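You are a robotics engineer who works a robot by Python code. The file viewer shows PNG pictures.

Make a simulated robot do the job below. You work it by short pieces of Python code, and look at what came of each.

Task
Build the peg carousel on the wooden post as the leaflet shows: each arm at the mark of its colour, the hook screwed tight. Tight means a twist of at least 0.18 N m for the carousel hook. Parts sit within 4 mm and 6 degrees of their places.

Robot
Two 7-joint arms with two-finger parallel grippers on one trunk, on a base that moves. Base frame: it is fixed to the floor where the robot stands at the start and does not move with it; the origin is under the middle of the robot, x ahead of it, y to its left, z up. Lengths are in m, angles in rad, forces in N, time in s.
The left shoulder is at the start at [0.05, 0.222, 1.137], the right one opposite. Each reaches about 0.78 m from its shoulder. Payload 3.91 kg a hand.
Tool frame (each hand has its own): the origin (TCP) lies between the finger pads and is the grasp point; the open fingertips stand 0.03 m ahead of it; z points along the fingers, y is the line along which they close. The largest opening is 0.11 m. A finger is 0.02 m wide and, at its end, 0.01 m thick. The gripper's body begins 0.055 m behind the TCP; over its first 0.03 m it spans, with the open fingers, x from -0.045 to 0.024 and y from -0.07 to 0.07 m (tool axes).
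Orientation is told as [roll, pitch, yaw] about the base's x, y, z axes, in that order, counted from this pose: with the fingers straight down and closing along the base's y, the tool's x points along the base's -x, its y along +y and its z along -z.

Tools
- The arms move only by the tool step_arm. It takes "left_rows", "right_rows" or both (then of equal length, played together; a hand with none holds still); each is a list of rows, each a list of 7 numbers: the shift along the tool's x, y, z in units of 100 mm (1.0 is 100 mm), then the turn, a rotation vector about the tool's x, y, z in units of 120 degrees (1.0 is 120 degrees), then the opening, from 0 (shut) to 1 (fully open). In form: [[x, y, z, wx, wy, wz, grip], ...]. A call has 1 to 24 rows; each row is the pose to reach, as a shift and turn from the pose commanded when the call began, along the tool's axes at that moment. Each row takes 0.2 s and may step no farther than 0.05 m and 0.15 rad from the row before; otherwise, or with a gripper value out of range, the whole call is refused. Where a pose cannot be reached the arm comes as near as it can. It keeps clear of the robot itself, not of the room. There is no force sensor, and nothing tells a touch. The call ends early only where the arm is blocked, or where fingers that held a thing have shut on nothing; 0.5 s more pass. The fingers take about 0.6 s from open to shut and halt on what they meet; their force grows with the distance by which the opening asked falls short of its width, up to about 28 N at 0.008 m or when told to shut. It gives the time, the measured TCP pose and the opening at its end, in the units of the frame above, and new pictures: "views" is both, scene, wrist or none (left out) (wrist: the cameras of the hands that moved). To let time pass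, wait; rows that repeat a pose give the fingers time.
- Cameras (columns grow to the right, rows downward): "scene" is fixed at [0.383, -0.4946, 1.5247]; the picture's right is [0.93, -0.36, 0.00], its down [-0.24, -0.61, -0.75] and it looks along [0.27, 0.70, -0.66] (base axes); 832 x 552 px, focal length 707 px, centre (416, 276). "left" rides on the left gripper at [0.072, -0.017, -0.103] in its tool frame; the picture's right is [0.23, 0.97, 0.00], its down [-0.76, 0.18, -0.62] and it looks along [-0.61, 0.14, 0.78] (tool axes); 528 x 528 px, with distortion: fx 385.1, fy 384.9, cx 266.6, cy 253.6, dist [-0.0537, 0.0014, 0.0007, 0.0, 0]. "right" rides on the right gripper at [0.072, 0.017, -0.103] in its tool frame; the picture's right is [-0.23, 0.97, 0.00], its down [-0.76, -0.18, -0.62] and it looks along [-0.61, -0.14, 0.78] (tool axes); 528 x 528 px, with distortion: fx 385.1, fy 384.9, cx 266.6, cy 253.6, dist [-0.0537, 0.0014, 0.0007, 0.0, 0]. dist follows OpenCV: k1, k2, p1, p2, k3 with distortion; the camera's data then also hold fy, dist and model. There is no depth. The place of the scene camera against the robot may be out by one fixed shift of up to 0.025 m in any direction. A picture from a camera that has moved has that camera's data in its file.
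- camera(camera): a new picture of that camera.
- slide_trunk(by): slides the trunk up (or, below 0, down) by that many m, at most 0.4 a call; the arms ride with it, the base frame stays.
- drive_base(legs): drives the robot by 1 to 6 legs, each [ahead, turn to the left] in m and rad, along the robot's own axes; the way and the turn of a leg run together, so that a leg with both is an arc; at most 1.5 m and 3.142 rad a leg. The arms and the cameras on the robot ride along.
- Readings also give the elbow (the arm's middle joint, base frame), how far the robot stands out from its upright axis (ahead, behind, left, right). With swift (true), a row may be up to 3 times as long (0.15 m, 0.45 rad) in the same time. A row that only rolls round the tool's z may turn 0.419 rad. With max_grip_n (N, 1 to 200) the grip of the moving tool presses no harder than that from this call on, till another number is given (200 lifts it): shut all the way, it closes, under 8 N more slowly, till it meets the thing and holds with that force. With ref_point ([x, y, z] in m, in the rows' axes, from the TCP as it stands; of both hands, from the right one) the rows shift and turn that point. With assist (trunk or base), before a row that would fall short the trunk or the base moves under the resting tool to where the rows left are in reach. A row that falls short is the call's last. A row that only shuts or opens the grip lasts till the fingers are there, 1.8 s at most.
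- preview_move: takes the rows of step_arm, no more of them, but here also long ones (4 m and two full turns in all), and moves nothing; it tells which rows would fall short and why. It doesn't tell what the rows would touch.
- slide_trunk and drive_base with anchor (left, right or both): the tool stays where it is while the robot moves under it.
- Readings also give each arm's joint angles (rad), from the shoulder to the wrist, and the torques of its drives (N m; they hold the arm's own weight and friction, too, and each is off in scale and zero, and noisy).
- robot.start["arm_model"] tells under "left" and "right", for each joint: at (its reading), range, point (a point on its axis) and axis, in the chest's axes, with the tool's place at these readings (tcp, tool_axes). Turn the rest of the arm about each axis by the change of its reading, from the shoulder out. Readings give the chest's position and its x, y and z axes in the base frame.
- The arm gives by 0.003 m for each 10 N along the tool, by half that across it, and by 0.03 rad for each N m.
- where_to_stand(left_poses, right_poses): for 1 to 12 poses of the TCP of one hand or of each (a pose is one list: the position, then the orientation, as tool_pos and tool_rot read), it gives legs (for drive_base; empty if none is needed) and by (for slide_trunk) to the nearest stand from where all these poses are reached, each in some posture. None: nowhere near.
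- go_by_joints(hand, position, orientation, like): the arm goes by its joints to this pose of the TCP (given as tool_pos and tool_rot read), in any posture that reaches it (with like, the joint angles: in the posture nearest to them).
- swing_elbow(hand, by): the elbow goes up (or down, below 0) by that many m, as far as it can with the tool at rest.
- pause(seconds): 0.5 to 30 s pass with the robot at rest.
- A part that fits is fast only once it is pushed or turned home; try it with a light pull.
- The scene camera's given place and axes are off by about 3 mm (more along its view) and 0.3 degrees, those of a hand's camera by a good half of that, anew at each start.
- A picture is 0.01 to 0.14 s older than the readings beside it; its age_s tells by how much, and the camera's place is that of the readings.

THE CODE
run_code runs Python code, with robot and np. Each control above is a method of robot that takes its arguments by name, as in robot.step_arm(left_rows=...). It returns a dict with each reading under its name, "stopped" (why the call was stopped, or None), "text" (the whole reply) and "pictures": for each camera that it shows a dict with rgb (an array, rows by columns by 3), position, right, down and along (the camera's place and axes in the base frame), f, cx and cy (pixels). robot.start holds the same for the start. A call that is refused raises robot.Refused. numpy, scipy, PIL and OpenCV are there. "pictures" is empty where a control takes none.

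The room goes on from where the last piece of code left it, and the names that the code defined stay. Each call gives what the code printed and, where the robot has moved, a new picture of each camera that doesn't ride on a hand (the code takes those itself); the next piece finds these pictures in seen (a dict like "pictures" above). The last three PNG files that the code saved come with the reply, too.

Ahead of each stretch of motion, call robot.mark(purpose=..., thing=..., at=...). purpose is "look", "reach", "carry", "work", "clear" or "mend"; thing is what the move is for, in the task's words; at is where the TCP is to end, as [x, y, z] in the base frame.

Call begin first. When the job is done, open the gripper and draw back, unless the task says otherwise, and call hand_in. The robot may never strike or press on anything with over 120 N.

Request:
begin()

```text
The code runs in /workdir/runs/start0.
time_s: 0.0
left_tool_pos: [0.3673, 0.1689, 1.1712]
left_tool_rot: [0.001, -0.001, -0.001]
left_opening: 0.1097
left_joint angles: [1.958, 0.726, -1.276, 1.815, -1.117, 2.011, -1.904]
left_joint torques: [13.29, -1.21, 5.47, -2.14, 0.0, -0.05, 0.0]
left_elbow: [0.2659, 0.4039, 1.2295]
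right_tool_pos: [0.3522, -0.1958, 1.1346]
right_tool_rot: [0.0, 0.0, -0.001]
right_opening: 0.1097
right_joint angles: [1.817, 0.853, -1.19, 1.972, -1.169, 2.011, -1.901]
right_joint torques: [9.11, -0.71, 5.19, -1.93, 0.1, -0.04, 0.15]
right_elbow: [0.2525, -0.4346, 1.1978]
trunk travel left (down, up): [-0.379, 0.104]
robot x, y, heading: [-0.0011, 0.0008, 0.002]
stands out: [0.412, 0.293, 0.473, 0.502]
chest position: [0.0003, -0.0005, 1.1364]
chest axes: [[1.0, 0.0, 0.0], [0.0, 1.0, 0.0], [0.0, 0.0, 1.0]]
at 0 s; pictures: scene
```

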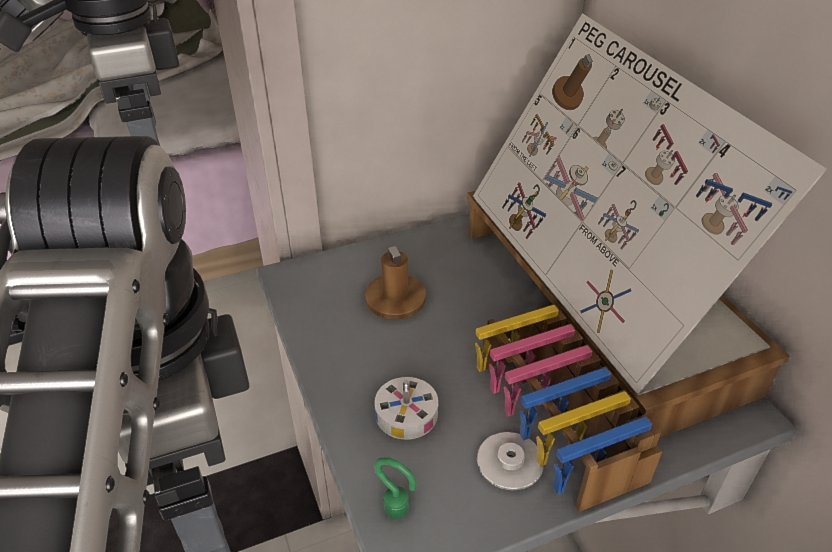

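```python
from PIL import Image
import cv2
print(robot.start.keys())
print(robot.start['text'])
print(robot.start['arm_model'])
s=robot.start['pictures']['scene']
print({k:v for k,v in s.items() if k!='rgb'})
def crop(p,box,sc,name):
    im=Image.fromarray(p['rgb'] if isinstance(p,dict) else p).crop(box); im=im.resize((int(im.width*sc),int(im.height*sc)),Image.LANCZOS); im.save(name)
crop(s,(465,5,832,400),3.5,'leaf.png')
l=robot.camera(camera='left'); r=robot.camera(camera='right')
Image.fromarray(np.hstack([l['pictures']['left']['rgb'],r['pictures']['right']['rgb']])).save('lr.png')
crop(s,(340,230,690,552),4,'parts.png')
print({k:v for k,v in l['pictures']['left'].items() if k!='rgb'})
```

```text
dict_keys(['stopped', 'text', 'time_s', 'left_tool_pos', 'left_tool_rot', 'left_opening', 'left_joint angles', 'left_joint torques', 'left_elbow', 'right_tool_pos', 'right_tool_rot', 'right_opening', 'right_joint angles', 'right_joint torques', 'right_elbow', 'trunk travel left (down, up)', 'robot x, y, heading', 'stands out', 'chest position', 'chest axes', 'pictures', 'arm_model'])
time_s: 0.0
left_tool_pos: [0.3673, 0.1689, 1.1712]
left_tool_rot: [0.001, -0.001, -0.001]
left_opening: 0.1097
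left_joint angles: [1.958, 0.726, -1.276, 1.815, -1.117, 2.011, -1.904]
left_joint torques: [13.29, -1.21, 5.47, -2.14, 0.0, -0.05, 0.0]
left_elbow: [0.2659, 0.4039, 1.2295]
right_tool_pos: [0.3522, -0.1958, 1.1346]
right_tool_rot: [0.0, 0.0, -0.001]
right_opening: 0.1097
right_joint angles: [1.817, 0.853, -1.19, 1.972, -1.169, 2.011, -1.901]
right_joint torques: [9.11, -0.71, 5.19, -1.93, 0.1, -0.04, 0.15]
right_elbow: [0.2525, -0.4346, 1.1978]
trunk travel left (down, up): [-0.379, 0.104]
robot x, y, heading: [-0.0011, 0.0008, 0.002]
stands out: [0.412, 0.293, 0.473, 0.502]
chest position: [0.0003, -0.0005, 1.1364]
chest axes: [[1.0, 0.0, 0.0], [0.0, 1.0, 0.0], [0.0, 0.0, 1.0]]
{'left': {'at': [1.95826, 0.72588, -1.27549, 1.81549, -1.11614, 2.00992, -1.90363], 'range': [[-1.15192, 2.96706], [-0.40143, 2.56563], [-2.56563, 2.56563], [0.03491, 2.51327], [-2.86234, 2.86234], [-2.00713, 2.00713], [-3.00197, 3.00197]], 'point': [[0.05, 0.1578, 0.0], [0.05, 0.2222, 0.0], [0.1118, 0.2815, 0.0252], [0.2656, 0.4055, 0.0943], [0.3087, 0.3361, 0.1415], [0.3667, 0.1686, 0.2248], [0.3667, 0.1686, 0.1698]], 'axis': [[0.0, -1.0, 0.0], [-0.3778, 0.0, 0.9259], [-0.6925, -0.6638, -0.2826], [0.5403, -0.2177, -0.8128], [-0.2961, 0.855, -0.4258], [0.9449, 0.3273, 0.0002], [-0.0004, 0.0005, 1.0]], 'slides': [False, False, False, False, False, False, False], 'tcp': [0.3667, 0.1685, 0.0348], 'tool_axes': [[-1.0, -0.0006, -0.0004], [-0.0006, 1.0, -0.0005], [0.0004, -0.0005, -1.0]]}, 'right': {'at': [1.81619, 0.85329, -1.19101, 1.97187, -1.1692, 2.00992, -1.90031], 'range': [[-1.15192, 2.96706], [-0.40143, 2.56563], [-2.56563, 2.56563], [0.03491, 2.51327], [-2.86234, 2.86234], [-2.00713, 2.00713], [-3.00197, 3.00197]], 'point': [[0.05, -0.1578, 0.0], [0.05, -0.2222, 0.0], [0.1069, -0.2895, 0.0143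], [0.2516, -0.4343, 0.0581], [0.2949, -0.3644, 0.1044], [0.3523, -0.1967, 0.1877], [0.3523, -0.1967, 0.1327]], 'axis': [[0.0, -1.0, 0.0], [0.2429, 0.0, -0.9701], [0.6378, -0.7535, 0.1597], [-0.4966, -0.2438, 0.8331], [0.293, 0.8564, 0.4252], [-0.9462, 0.3237, 0.0001], [0.0, 0.0001, -1.0]], 'slides': [False, False, False, False, False, False, False], 'tcp': [0.3523, -0.1967, -0.0023], 'tool_axes': [[-1.0, 0.0, 0.0], [0.0, 1.0, 0.0001], [0.0, 0.0001, -1.0]]}}
{'position': array([ 0.383 , -0.4946,  1.5247]), 'right': array([ 0.9325, -0.3612,  0.    ]), 'down': array([-0.2373, -0.6125, -0.754 ]), 'along': array([ 0.2724,  0.7031, -0.6569]), 'f': 707.1, 'cx': 416.0, 'cy': 276.0, 'age_s': 0.024}
{'position': array([0.2949, 0.1517, 1.2749]), 'right': array([-2.267e-01,  9.740e-01, -1.000e-04]), 'down': array([0.7618, 0.1774, 0.623 ]), 'along': array([ 0.6067,  0.1412, -0.7823]), 'f': 385.1, 'cx': 266.6, 'cy': 253.6, 'fy': 384.9, 'dist': array([-0.0537,  0.0014,  0.0007,  0.    ,  0.    ]), 'model': 'radial', 'age_s': 0.037}
at 0 s; pictures: leaf.png, lr.png, parts.png
```

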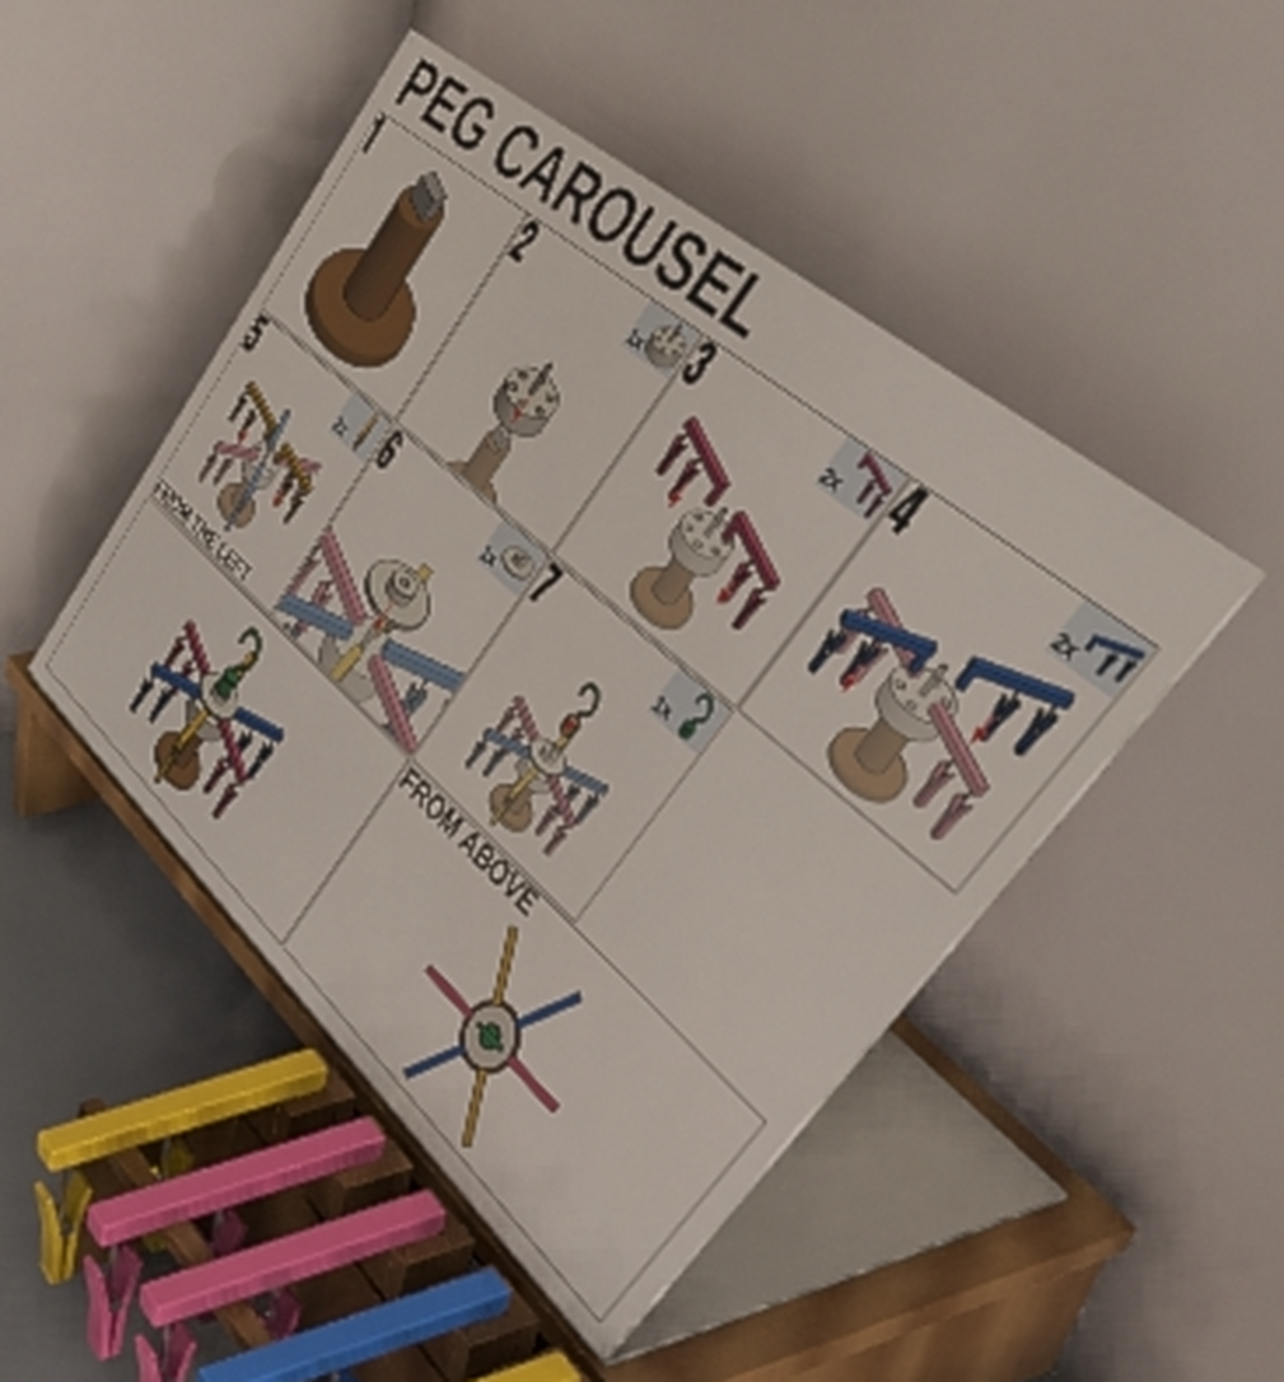

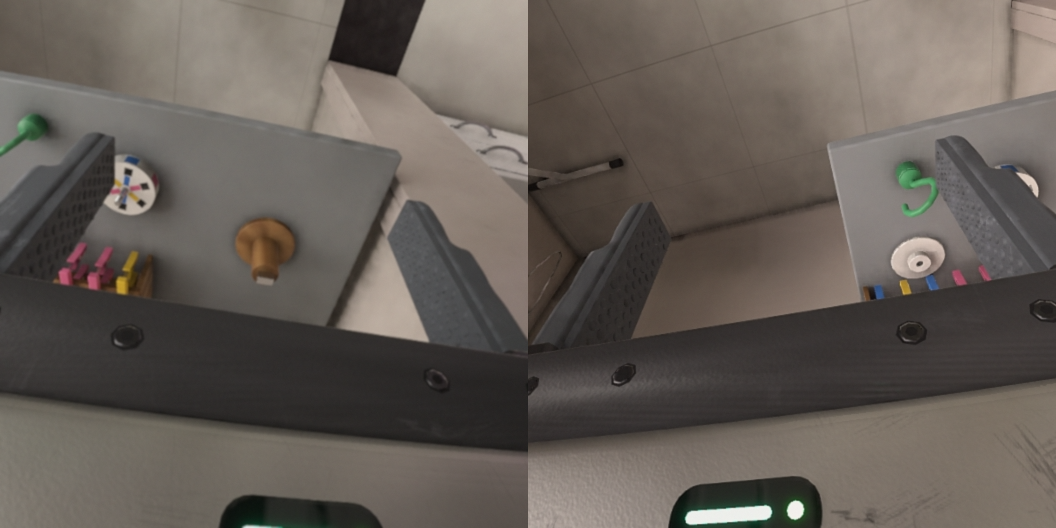

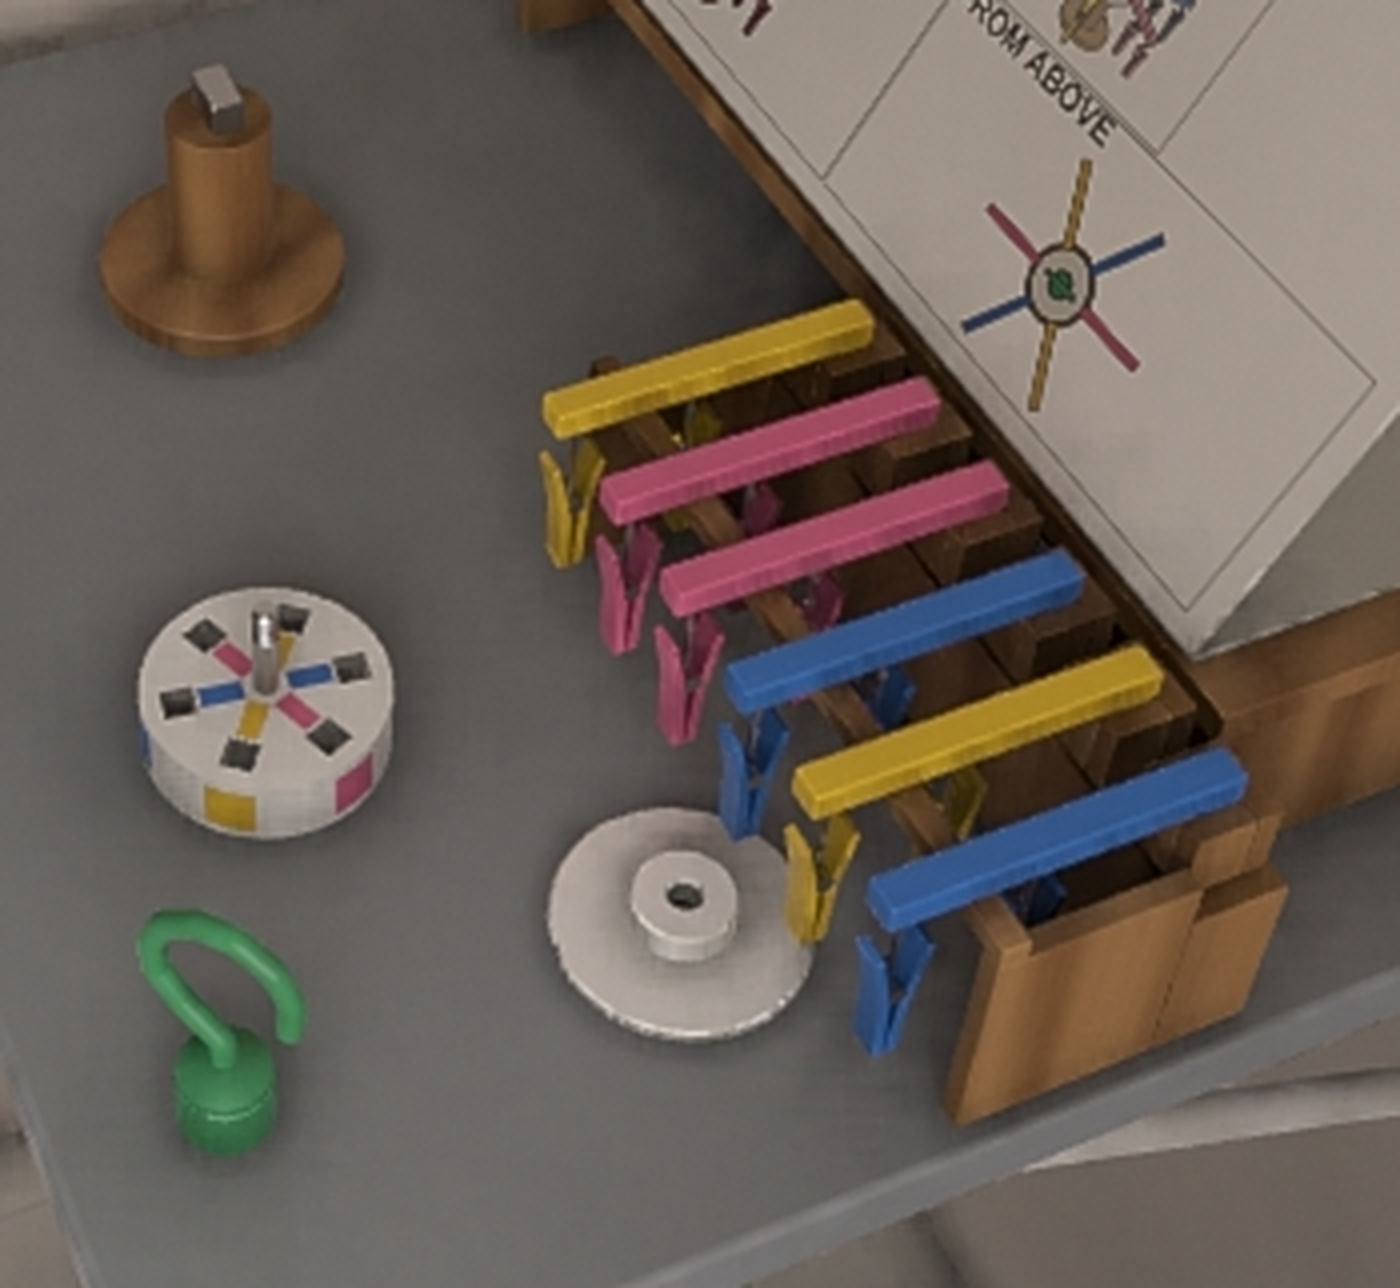

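```python
from scipy.spatial.transform import Rotation as Rot
from scipy.optimize import least_squares
import time, pickle
def grab(cam,n=6):
    ps=[robot.camera(camera=cam)['pictures'][cam] for i in range(n)]
    p=dict(ps[-1]); p['rgb']=np.clip(np.mean([q['rgb'].astype(float) for q in ps],0)+.5,0,255).astype(np.uint8); return p
t=time.time()
S0=grab('scene',10); L0=grab('left',8); R0=grab('right',8)
print(time.time()-t)
src=np.float32([[582.5,13.5],[826.5,169],[638.5,393.5],[474,195]])
H=cv2.getPerspectiveTransform(src,np.float32([[0,0],[1600,0],[1600,1300],[0,1300]]))
w=cv2.warpPerspective(S0['rgb'],H,(1600,1300),flags=cv2.INTER_LANCZOS4)
Image.fromarray(np.clip(w*1.4,0,255).astype(np.uint8)).save('leaf.png')
crop(L0,(0,80,330,330),4,'l.png'); crop(R0,(290,110,528,320),5,'r.png')
```

```text
15.439711332321167
at 0 s; pictures: leaf.png, l.png, r.png
```

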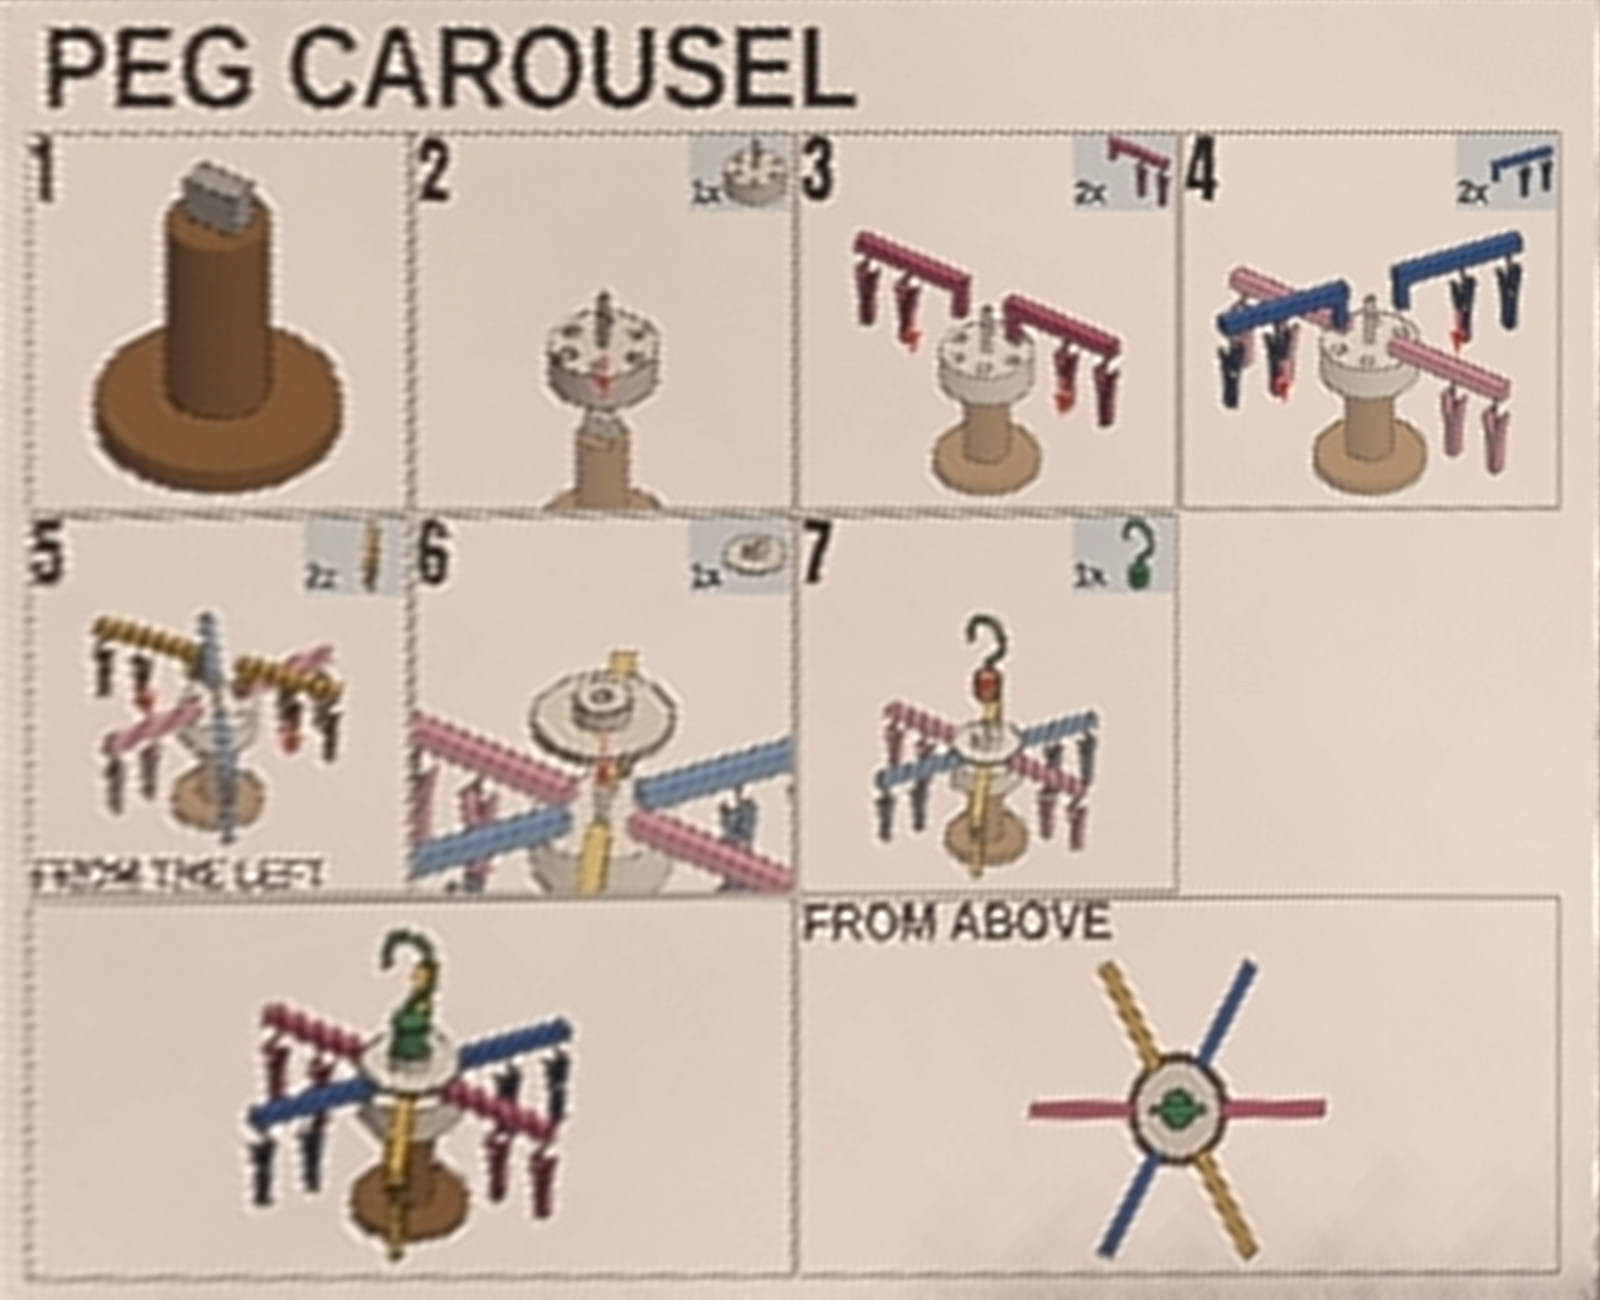

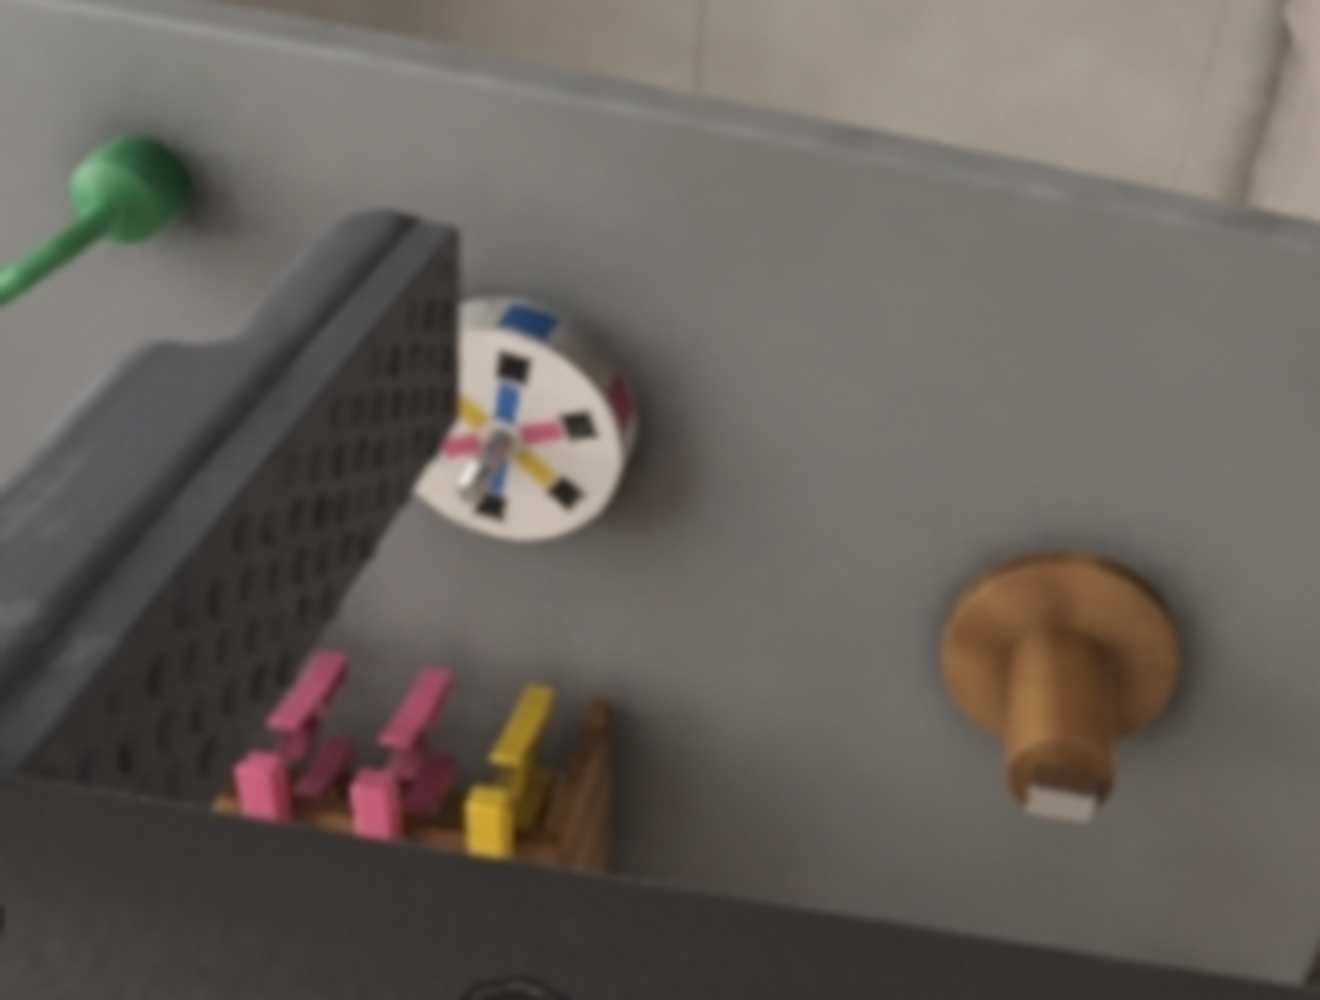

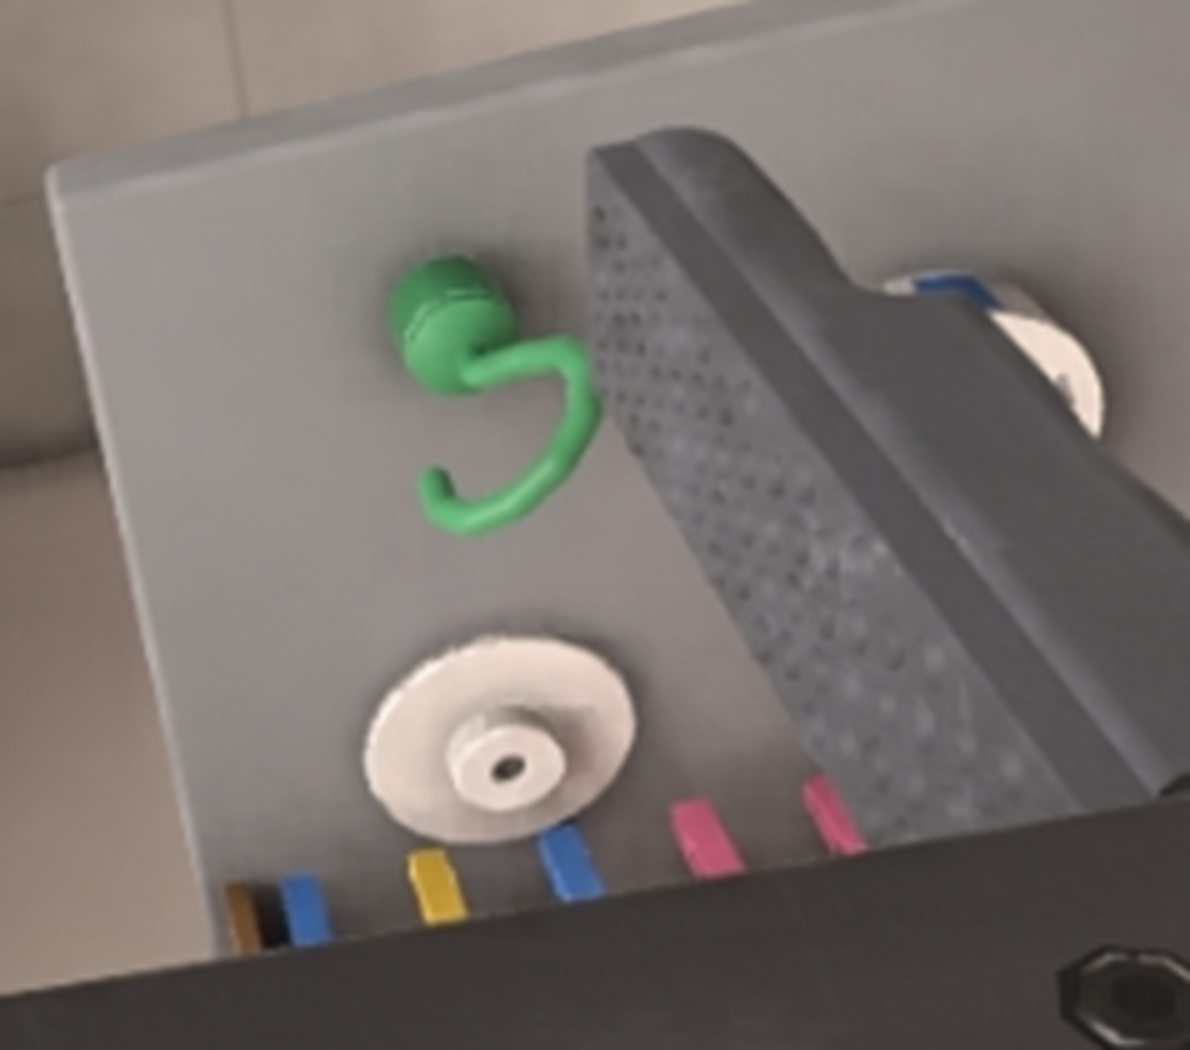

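```python
np.set_printoptions(precision=4,suppress=True,linewidth=150)
def camR(p):
    M=np.array([p['right'],p['down'],p['along']]).T
    u,_,v=np.linalg.svd(M); return u@v
def proj(p,X):
    X=np.atleast_2d(X); c=(X-p['position'])@camR(p); x=c[:,0]/c[:,2]; y=c[:,1]/c[:,2]
    if 'dist' in p:
        k1,k2,p1,p2,k3=p['dist']; r2=x*x+y*y; f=1+k1*r2+k2*r2*r2
        x,y=x*f+2*p1*x*y+p2*(r2+2*x*x), y*f+p1*(r2+2*y*y)+2*p2*x*y
    return np.c_[x*p['f']+p['cx'],y*p.get('fy',p['f'])+p['cy']]
def ray(p,uv):
    x=(uv[0]-p['cx'])/p['f']; y=(uv[1]-p['cy'])/p.get('fy',p['f'])
    if 'dist' in p:
        k1,k2,p1,p2,k3=p['dist']; x0,y0=x,y
        for i in range(20):
            r2=x*x+y*y; f=1+k1*r2+k2*r2*r2
            x,y=(x0-2*p1*x*y-p2*(r2+2*x*x))/f,(y0-p1*(r2+2*y*y)-2*p2*x*y)/f
    d=camR(p)@np.array([x,y,1]); return d/np.linalg.norm(d)
def onz(p,uv,z):
    d=ray(p,uv); return p['position']+d*(z-p['position'][2])/d[2]
def tri(*obs):
    A=np.zeros((3,3));b=np.zeros(3)
    for p,uv in obs:
        d=ray(p,uv); M=np.eye(3)-np.outer(d,d); A+=M; b+=M@p['position']
    X=np.linalg.solve(A,b); return X,np.array([proj(p,X)[0]-uv for p,uv in obs]).round(1).tolist()
sc=lambda x,y:np.array([340+x/4,230+y/4]); lc=lambda x,y:np.array([x/4,80+y/4]); rc=lambda x,y:np.array([290+x/5,110+y/5])
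print('blue',tri((S0,sc(178,703)),(L0,lc(513,367))))
print('pink',tri((S0,sc(204,634)),(L0,lc(579,426))))
print('yel',tri((S0,sc(291,618)),(L0,lc(567,492))))
print('blue',tri((S0,sc(350,667)),(L0,lc(490,506))))
print('key',tri((S0,sc(217,85)),(L0,lc(1061,803))))
print('yarm',tri((S0,sc(549,406)),(L0,lc(490,822))))
print('cap',tri((S0,sc(684,896)),(R0,rc(508,767))))
print('hookneck',tri((S0,sc(224,1058)),(R0,rc(468,375))),tri((S0,sc(224,1058)),(L0,lc(108,215))),tri((R0,rc(468,375)),(L0,lc(108,215))))
print('hooktip',tri((S0,sc(289,1034)),(R0,rc(433,478))))
print('corner',tri((S0,(260,268)),(L0,(399,157))))
crop(S0,(355,235,435,325),12,'a.png'); crop(S0,(365,365,450,450),12,'b.png'); crop(L0,(225,205,305,295),12,'c.png')
```

```text
blue (array([0.546 , 0.0316, 0.8357]), [[0.4, -0.4], [-0.1, -0.6]])
pink (array([0.562 , 0.0532, 0.837 ]), [[0.3, -0.3], [-0.1, -0.4]])
yel (array([0.5895, 0.05  , 0.8357]), [[-0.1, 0.1], [0.0, 0.1]])
blue (array([0.5998, 0.0249, 0.8364]), [[0.2, -0.2], [-0.0, -0.3]])
key (array([0.6296, 0.2281, 0.9037]), [[-0.6, 1.1], [0.2, 1.3]])
yarm (array([0.6733, 0.045 , 0.9071]), [[0.8, -1.2], [-0.2, -1.3]])
cap (array([ 0.6589, -0.086 ,  0.8274]), [[-0.5, 3.0], [2.0, 1.5]])
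hookneck (array([ 0.5131, -0.0992,  0.8522]), [[-0.2, 0.6], [0.4, 0.3]]) (array([ 0.5187, -0.0887,  0.8372]), [[1.6, -1.5], [-0.4, -2.0]]) (array([ 0.5271, -0.0943,  0.827 ]), [[-0.0, -0.5], [-0.1, 0.5]])
hooktip (array([ 0.5267, -0.1112,  0.8717]), [[-0.5, 1.7], [1.3, 1.0]])
corner (array([0.4574, 0.3619, 0.8209]), [[-0.4, 0.4], [0.0, 0.7]])
at 0 s; pictures: a.png, b.png, c.png
```

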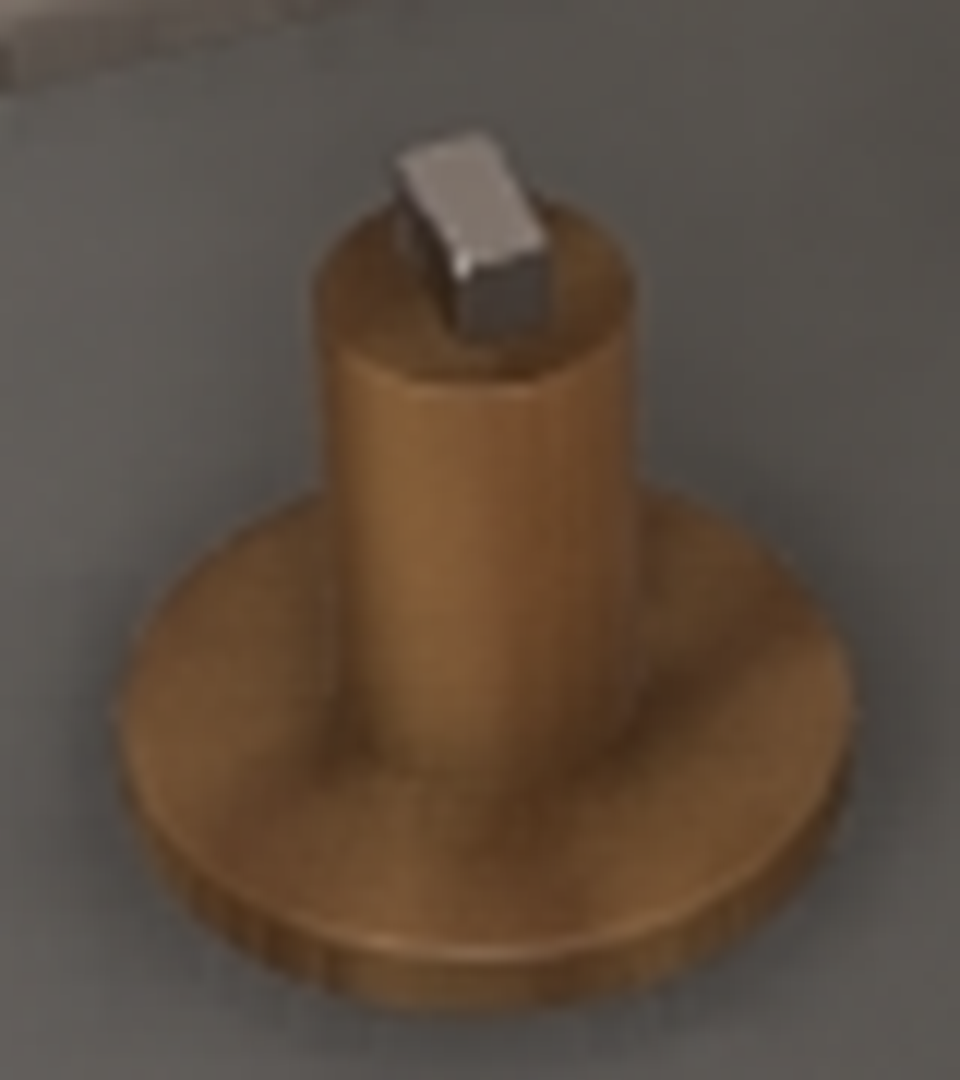

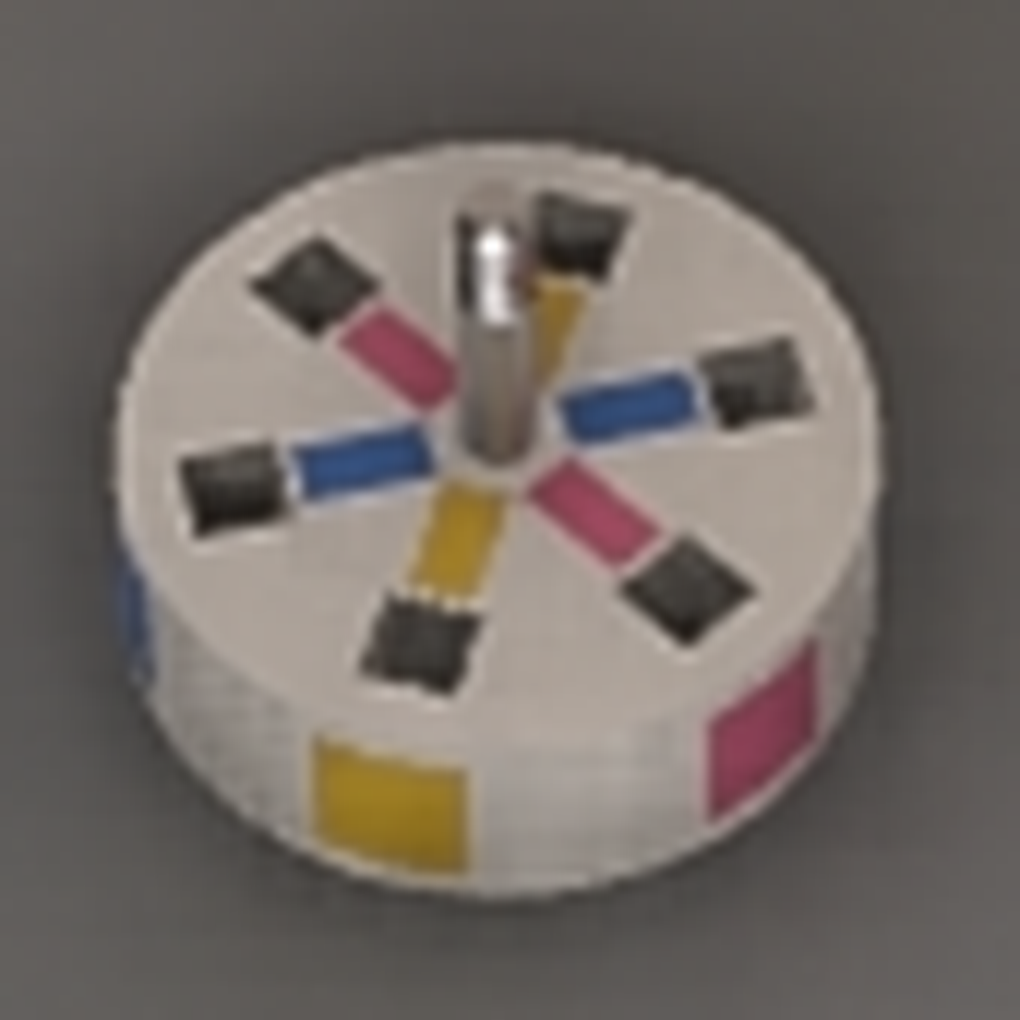

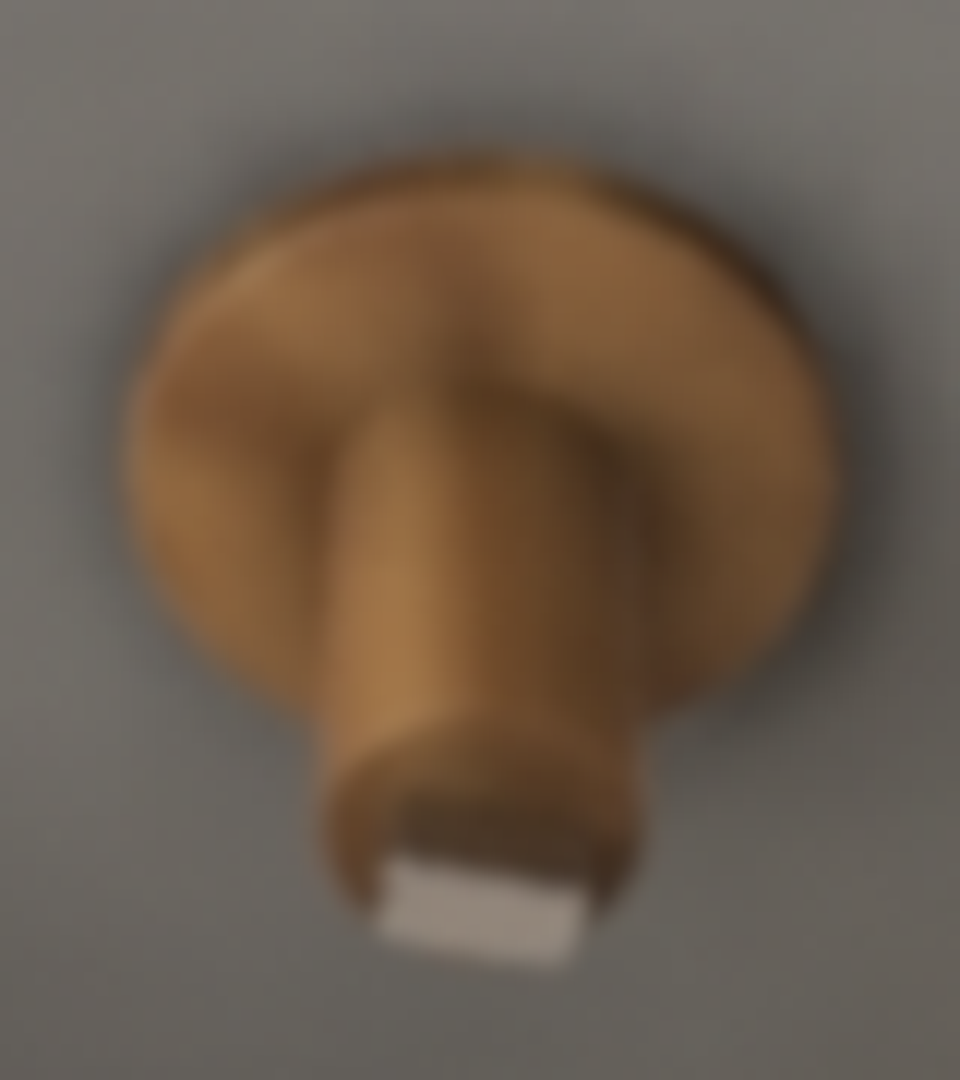

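```python
crop(S0,(0,0,832,552),2,'a.png'); crop(L0,(0,0,528,360),3,'b.png'); crop(R0,(0,0,528,360),3,'c.png')
print([m for m in dir(robot) if not m.startswith('_')])
```

```text
['Refused', 'start']
at 0 s; pictures: a.png, b.png, c.png
```

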